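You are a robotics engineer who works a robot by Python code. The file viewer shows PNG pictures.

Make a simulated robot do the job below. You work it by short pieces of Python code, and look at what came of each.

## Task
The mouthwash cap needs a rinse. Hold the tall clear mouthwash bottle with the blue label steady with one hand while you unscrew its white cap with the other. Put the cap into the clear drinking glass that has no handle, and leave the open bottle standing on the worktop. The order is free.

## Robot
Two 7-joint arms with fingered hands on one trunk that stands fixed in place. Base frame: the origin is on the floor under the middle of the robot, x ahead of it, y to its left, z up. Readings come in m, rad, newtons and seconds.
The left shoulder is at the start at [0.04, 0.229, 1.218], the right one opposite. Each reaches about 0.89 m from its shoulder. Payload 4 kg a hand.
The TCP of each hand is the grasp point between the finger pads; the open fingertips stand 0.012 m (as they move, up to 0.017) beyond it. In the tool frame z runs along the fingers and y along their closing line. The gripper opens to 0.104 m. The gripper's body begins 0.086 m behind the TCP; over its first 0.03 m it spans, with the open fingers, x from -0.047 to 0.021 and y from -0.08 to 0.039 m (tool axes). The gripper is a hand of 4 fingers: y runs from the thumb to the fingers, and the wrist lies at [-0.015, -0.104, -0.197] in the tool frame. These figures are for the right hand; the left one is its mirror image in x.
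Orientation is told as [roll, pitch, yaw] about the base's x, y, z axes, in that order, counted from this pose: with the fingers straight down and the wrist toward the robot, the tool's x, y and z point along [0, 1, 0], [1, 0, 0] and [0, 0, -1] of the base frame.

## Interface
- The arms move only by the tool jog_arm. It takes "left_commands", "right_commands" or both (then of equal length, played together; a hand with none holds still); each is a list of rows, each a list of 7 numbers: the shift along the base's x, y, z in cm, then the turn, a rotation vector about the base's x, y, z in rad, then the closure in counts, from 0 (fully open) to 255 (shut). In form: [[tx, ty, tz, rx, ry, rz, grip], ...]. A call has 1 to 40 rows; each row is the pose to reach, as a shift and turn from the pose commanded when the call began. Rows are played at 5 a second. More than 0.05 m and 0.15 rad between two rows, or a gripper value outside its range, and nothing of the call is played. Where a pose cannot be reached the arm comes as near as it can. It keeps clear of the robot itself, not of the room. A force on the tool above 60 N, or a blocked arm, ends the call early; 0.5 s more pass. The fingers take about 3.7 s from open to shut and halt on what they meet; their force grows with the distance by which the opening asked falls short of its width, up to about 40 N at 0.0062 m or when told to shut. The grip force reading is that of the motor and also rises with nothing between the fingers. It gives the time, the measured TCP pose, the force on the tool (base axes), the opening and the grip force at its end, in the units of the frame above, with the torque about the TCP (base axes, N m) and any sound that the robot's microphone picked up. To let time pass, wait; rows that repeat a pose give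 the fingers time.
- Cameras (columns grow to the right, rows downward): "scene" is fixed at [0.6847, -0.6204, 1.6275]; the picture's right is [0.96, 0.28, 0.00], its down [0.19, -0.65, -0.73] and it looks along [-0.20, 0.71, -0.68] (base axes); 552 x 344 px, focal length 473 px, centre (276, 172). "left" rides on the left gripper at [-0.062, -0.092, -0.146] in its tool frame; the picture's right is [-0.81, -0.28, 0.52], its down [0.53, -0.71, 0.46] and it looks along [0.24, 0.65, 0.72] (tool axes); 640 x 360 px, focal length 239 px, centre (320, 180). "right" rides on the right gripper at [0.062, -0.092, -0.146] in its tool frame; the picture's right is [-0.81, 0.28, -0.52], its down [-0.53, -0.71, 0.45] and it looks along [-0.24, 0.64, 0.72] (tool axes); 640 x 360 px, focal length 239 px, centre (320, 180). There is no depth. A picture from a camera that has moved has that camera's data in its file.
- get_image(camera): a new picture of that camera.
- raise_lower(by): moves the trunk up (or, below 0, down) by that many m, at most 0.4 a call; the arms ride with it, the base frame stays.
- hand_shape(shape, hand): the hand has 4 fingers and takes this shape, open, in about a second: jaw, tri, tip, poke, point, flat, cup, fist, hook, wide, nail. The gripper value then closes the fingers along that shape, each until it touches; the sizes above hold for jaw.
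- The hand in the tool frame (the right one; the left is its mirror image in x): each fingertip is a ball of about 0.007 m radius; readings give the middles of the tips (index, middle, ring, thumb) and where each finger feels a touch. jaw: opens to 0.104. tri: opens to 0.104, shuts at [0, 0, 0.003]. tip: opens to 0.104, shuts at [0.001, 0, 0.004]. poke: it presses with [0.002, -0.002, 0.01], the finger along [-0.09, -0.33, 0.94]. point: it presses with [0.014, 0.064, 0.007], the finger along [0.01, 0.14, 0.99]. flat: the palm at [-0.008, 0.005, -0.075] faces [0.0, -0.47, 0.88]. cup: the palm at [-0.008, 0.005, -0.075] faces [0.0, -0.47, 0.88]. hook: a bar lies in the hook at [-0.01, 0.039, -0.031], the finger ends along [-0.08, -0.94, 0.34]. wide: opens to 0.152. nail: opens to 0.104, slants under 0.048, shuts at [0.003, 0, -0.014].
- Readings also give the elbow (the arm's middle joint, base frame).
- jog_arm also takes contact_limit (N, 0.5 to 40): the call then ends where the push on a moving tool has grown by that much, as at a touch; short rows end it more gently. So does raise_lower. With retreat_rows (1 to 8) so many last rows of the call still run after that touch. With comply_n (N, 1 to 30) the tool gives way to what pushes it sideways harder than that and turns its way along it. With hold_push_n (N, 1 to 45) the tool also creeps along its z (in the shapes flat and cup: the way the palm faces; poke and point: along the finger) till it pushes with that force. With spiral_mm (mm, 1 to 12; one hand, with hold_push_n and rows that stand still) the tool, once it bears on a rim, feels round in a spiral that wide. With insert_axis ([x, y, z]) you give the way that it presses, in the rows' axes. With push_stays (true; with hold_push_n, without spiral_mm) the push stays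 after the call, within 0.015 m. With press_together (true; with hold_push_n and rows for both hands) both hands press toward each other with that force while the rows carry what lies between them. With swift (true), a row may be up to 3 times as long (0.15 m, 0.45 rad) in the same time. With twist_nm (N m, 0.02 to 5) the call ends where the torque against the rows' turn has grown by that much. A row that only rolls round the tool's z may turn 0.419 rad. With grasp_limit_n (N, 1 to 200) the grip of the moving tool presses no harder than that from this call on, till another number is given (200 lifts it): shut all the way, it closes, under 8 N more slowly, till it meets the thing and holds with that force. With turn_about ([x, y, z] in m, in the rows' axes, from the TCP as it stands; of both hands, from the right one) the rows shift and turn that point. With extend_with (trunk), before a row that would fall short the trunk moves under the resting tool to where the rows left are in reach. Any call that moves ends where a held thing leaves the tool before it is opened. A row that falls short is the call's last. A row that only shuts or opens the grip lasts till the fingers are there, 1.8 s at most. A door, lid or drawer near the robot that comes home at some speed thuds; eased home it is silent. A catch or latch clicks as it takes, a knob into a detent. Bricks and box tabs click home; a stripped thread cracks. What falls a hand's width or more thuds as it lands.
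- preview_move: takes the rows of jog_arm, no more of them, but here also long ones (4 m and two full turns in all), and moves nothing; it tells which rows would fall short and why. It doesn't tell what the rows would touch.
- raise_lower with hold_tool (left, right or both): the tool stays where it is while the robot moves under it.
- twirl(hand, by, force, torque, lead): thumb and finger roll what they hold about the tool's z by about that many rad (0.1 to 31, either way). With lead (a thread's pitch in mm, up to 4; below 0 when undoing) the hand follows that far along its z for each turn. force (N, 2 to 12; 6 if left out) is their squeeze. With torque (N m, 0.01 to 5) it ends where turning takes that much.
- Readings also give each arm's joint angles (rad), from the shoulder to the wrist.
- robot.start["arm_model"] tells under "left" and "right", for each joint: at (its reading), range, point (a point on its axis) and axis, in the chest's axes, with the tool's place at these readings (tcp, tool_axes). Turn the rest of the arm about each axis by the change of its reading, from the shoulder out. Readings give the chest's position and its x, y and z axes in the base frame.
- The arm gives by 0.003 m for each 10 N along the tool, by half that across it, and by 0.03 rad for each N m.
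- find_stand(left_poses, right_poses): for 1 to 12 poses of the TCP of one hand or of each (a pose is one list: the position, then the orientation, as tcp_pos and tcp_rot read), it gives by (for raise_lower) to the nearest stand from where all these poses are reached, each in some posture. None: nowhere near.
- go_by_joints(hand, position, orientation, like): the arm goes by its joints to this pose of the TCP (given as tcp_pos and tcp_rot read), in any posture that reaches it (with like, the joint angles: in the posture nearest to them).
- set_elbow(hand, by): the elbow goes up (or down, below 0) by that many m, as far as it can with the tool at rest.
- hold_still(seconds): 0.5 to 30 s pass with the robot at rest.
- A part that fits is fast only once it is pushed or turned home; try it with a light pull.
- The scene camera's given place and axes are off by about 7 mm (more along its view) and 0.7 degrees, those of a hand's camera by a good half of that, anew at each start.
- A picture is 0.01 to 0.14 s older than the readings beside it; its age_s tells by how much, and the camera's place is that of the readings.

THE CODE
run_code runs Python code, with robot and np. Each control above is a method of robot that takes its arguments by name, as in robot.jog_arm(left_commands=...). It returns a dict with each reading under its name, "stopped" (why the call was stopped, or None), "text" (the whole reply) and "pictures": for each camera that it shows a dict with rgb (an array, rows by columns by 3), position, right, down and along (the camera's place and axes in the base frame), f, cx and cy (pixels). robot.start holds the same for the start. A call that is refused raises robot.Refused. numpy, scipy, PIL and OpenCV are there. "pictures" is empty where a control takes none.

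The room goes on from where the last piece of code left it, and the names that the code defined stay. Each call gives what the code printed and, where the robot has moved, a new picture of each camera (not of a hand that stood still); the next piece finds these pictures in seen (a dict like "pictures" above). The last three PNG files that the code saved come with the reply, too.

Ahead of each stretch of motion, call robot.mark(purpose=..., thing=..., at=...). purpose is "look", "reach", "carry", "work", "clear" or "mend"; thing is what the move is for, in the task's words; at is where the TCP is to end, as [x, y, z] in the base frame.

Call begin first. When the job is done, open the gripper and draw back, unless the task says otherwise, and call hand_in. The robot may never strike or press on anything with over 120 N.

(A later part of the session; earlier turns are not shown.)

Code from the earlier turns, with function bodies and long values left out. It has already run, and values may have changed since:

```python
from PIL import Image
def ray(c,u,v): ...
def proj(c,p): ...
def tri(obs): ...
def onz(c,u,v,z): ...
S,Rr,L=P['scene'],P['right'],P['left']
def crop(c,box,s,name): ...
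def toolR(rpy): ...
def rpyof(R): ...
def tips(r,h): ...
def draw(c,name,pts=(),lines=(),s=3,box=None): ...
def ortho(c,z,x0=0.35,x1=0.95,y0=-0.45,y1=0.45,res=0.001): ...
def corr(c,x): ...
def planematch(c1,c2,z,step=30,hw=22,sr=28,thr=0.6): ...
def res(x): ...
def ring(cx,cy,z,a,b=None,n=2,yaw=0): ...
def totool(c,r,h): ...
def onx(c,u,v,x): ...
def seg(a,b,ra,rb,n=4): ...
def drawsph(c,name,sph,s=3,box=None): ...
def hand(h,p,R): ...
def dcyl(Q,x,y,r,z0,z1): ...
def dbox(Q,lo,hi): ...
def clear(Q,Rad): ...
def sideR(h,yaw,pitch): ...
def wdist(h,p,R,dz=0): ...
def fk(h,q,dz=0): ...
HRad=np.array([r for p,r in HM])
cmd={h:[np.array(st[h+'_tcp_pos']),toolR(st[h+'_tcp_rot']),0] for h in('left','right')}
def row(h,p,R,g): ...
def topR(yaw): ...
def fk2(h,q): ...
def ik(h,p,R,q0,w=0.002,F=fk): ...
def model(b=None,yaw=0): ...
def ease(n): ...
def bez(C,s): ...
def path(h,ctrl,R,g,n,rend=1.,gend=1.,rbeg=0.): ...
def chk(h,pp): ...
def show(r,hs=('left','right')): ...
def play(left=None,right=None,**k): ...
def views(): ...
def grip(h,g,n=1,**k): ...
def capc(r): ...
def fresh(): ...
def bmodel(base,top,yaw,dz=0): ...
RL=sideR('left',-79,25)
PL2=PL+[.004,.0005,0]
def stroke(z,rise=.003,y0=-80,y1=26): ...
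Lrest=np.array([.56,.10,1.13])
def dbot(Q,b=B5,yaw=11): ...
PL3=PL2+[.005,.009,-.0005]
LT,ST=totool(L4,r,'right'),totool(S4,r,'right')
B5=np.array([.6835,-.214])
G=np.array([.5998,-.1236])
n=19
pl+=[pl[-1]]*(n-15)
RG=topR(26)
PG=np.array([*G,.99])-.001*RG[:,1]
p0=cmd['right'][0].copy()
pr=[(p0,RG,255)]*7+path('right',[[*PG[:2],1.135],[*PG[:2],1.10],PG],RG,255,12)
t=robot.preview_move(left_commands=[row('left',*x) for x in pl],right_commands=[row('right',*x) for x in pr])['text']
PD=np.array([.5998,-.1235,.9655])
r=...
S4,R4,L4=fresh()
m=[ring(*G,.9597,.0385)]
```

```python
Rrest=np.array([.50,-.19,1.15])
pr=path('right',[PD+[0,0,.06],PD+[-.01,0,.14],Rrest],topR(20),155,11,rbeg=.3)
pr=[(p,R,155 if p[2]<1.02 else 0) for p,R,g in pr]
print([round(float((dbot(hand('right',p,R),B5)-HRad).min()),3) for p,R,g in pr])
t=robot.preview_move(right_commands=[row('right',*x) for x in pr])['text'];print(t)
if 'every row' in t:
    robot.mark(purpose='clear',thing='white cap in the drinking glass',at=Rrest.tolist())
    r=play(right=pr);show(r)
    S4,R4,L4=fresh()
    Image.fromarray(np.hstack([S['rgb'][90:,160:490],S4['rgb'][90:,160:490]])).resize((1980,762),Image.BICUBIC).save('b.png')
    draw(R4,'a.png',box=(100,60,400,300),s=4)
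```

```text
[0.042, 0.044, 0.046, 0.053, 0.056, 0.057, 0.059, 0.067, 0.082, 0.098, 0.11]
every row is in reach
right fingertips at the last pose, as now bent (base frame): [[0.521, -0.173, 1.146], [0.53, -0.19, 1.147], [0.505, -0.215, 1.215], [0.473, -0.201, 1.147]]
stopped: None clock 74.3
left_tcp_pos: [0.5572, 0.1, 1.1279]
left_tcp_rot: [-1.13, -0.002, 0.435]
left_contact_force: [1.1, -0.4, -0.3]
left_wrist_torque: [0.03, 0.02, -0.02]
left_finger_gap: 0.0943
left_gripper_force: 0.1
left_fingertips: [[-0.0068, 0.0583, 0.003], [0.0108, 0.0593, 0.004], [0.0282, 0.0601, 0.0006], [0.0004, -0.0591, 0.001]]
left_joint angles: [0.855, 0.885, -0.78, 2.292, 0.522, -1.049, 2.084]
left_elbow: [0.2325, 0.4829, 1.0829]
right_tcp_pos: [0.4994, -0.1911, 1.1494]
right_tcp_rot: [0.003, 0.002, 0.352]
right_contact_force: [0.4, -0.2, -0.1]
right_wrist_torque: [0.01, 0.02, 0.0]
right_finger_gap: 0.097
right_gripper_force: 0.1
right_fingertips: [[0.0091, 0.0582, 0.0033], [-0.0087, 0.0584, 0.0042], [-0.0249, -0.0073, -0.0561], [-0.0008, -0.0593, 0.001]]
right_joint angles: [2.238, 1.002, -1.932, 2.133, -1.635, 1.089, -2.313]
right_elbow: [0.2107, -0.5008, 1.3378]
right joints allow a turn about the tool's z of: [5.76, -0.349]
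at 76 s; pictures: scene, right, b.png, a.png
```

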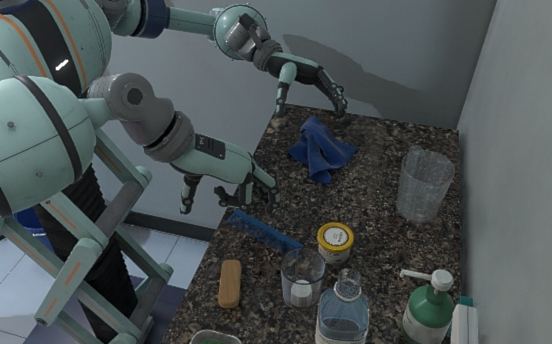

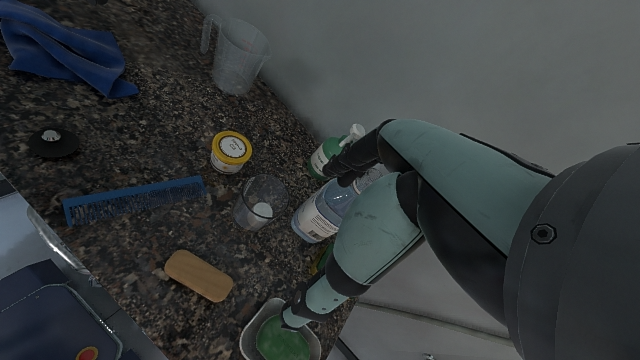

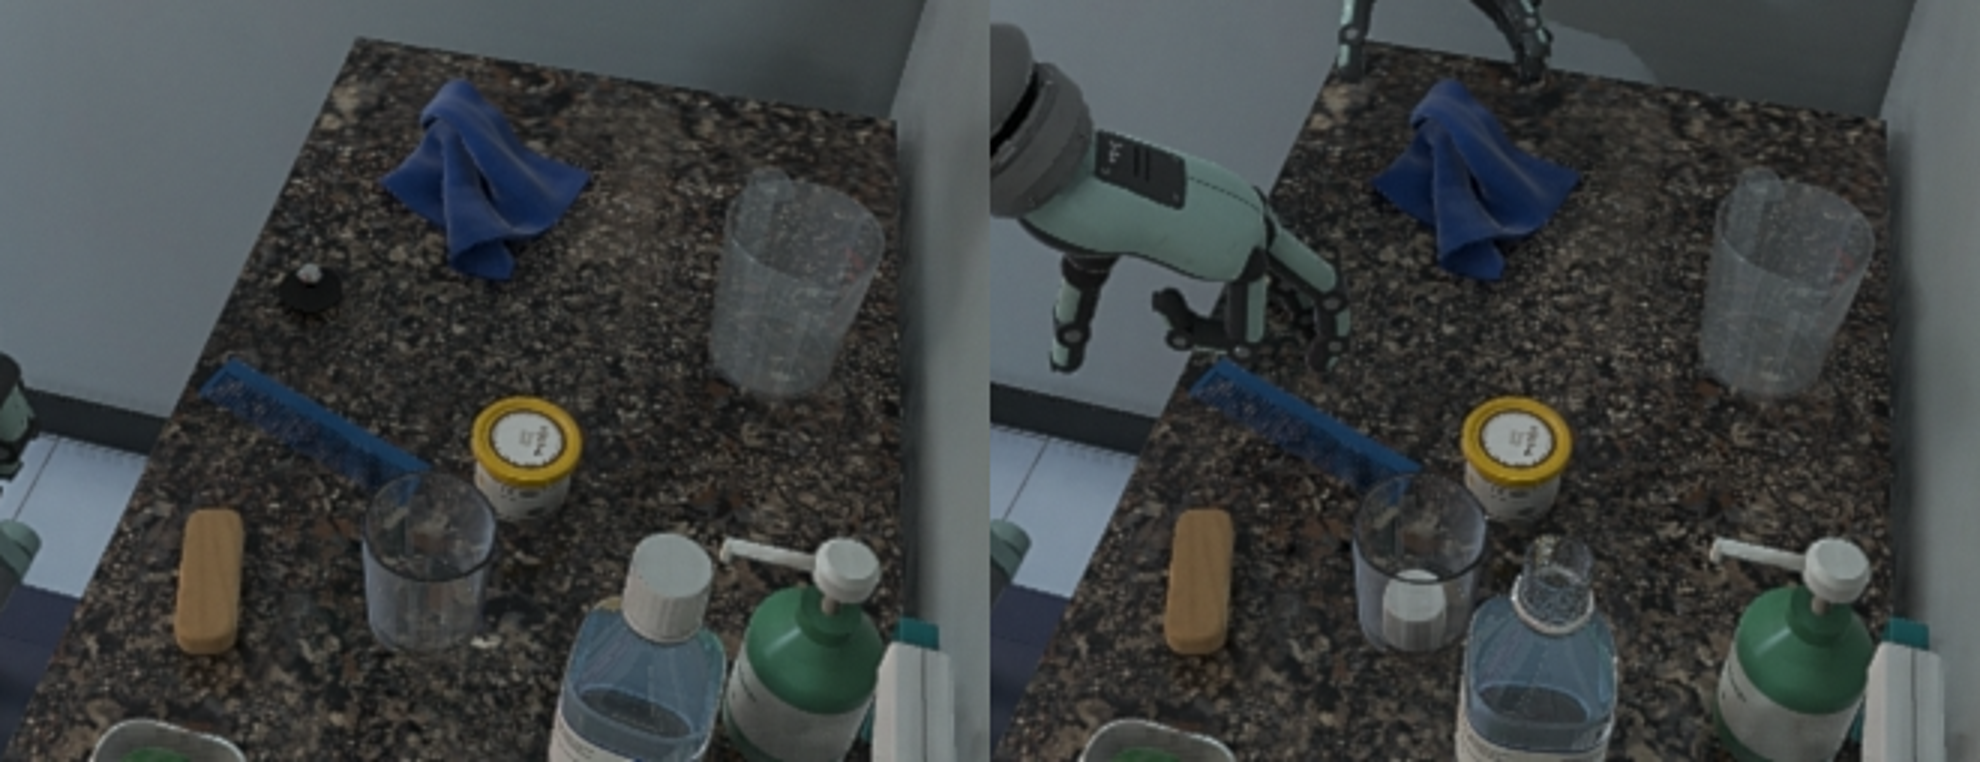

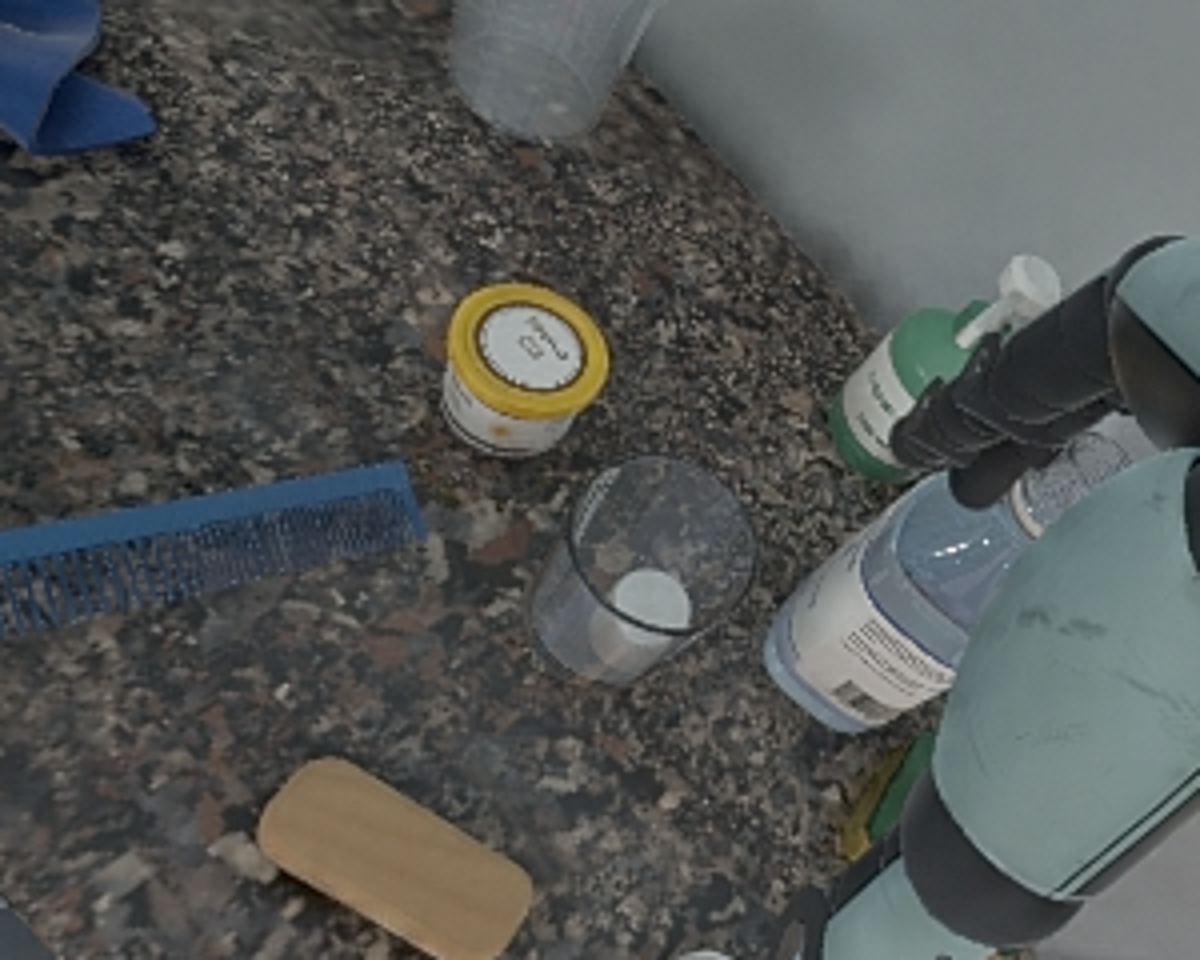

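Request:
hand_in()

```text
Handed in.
```

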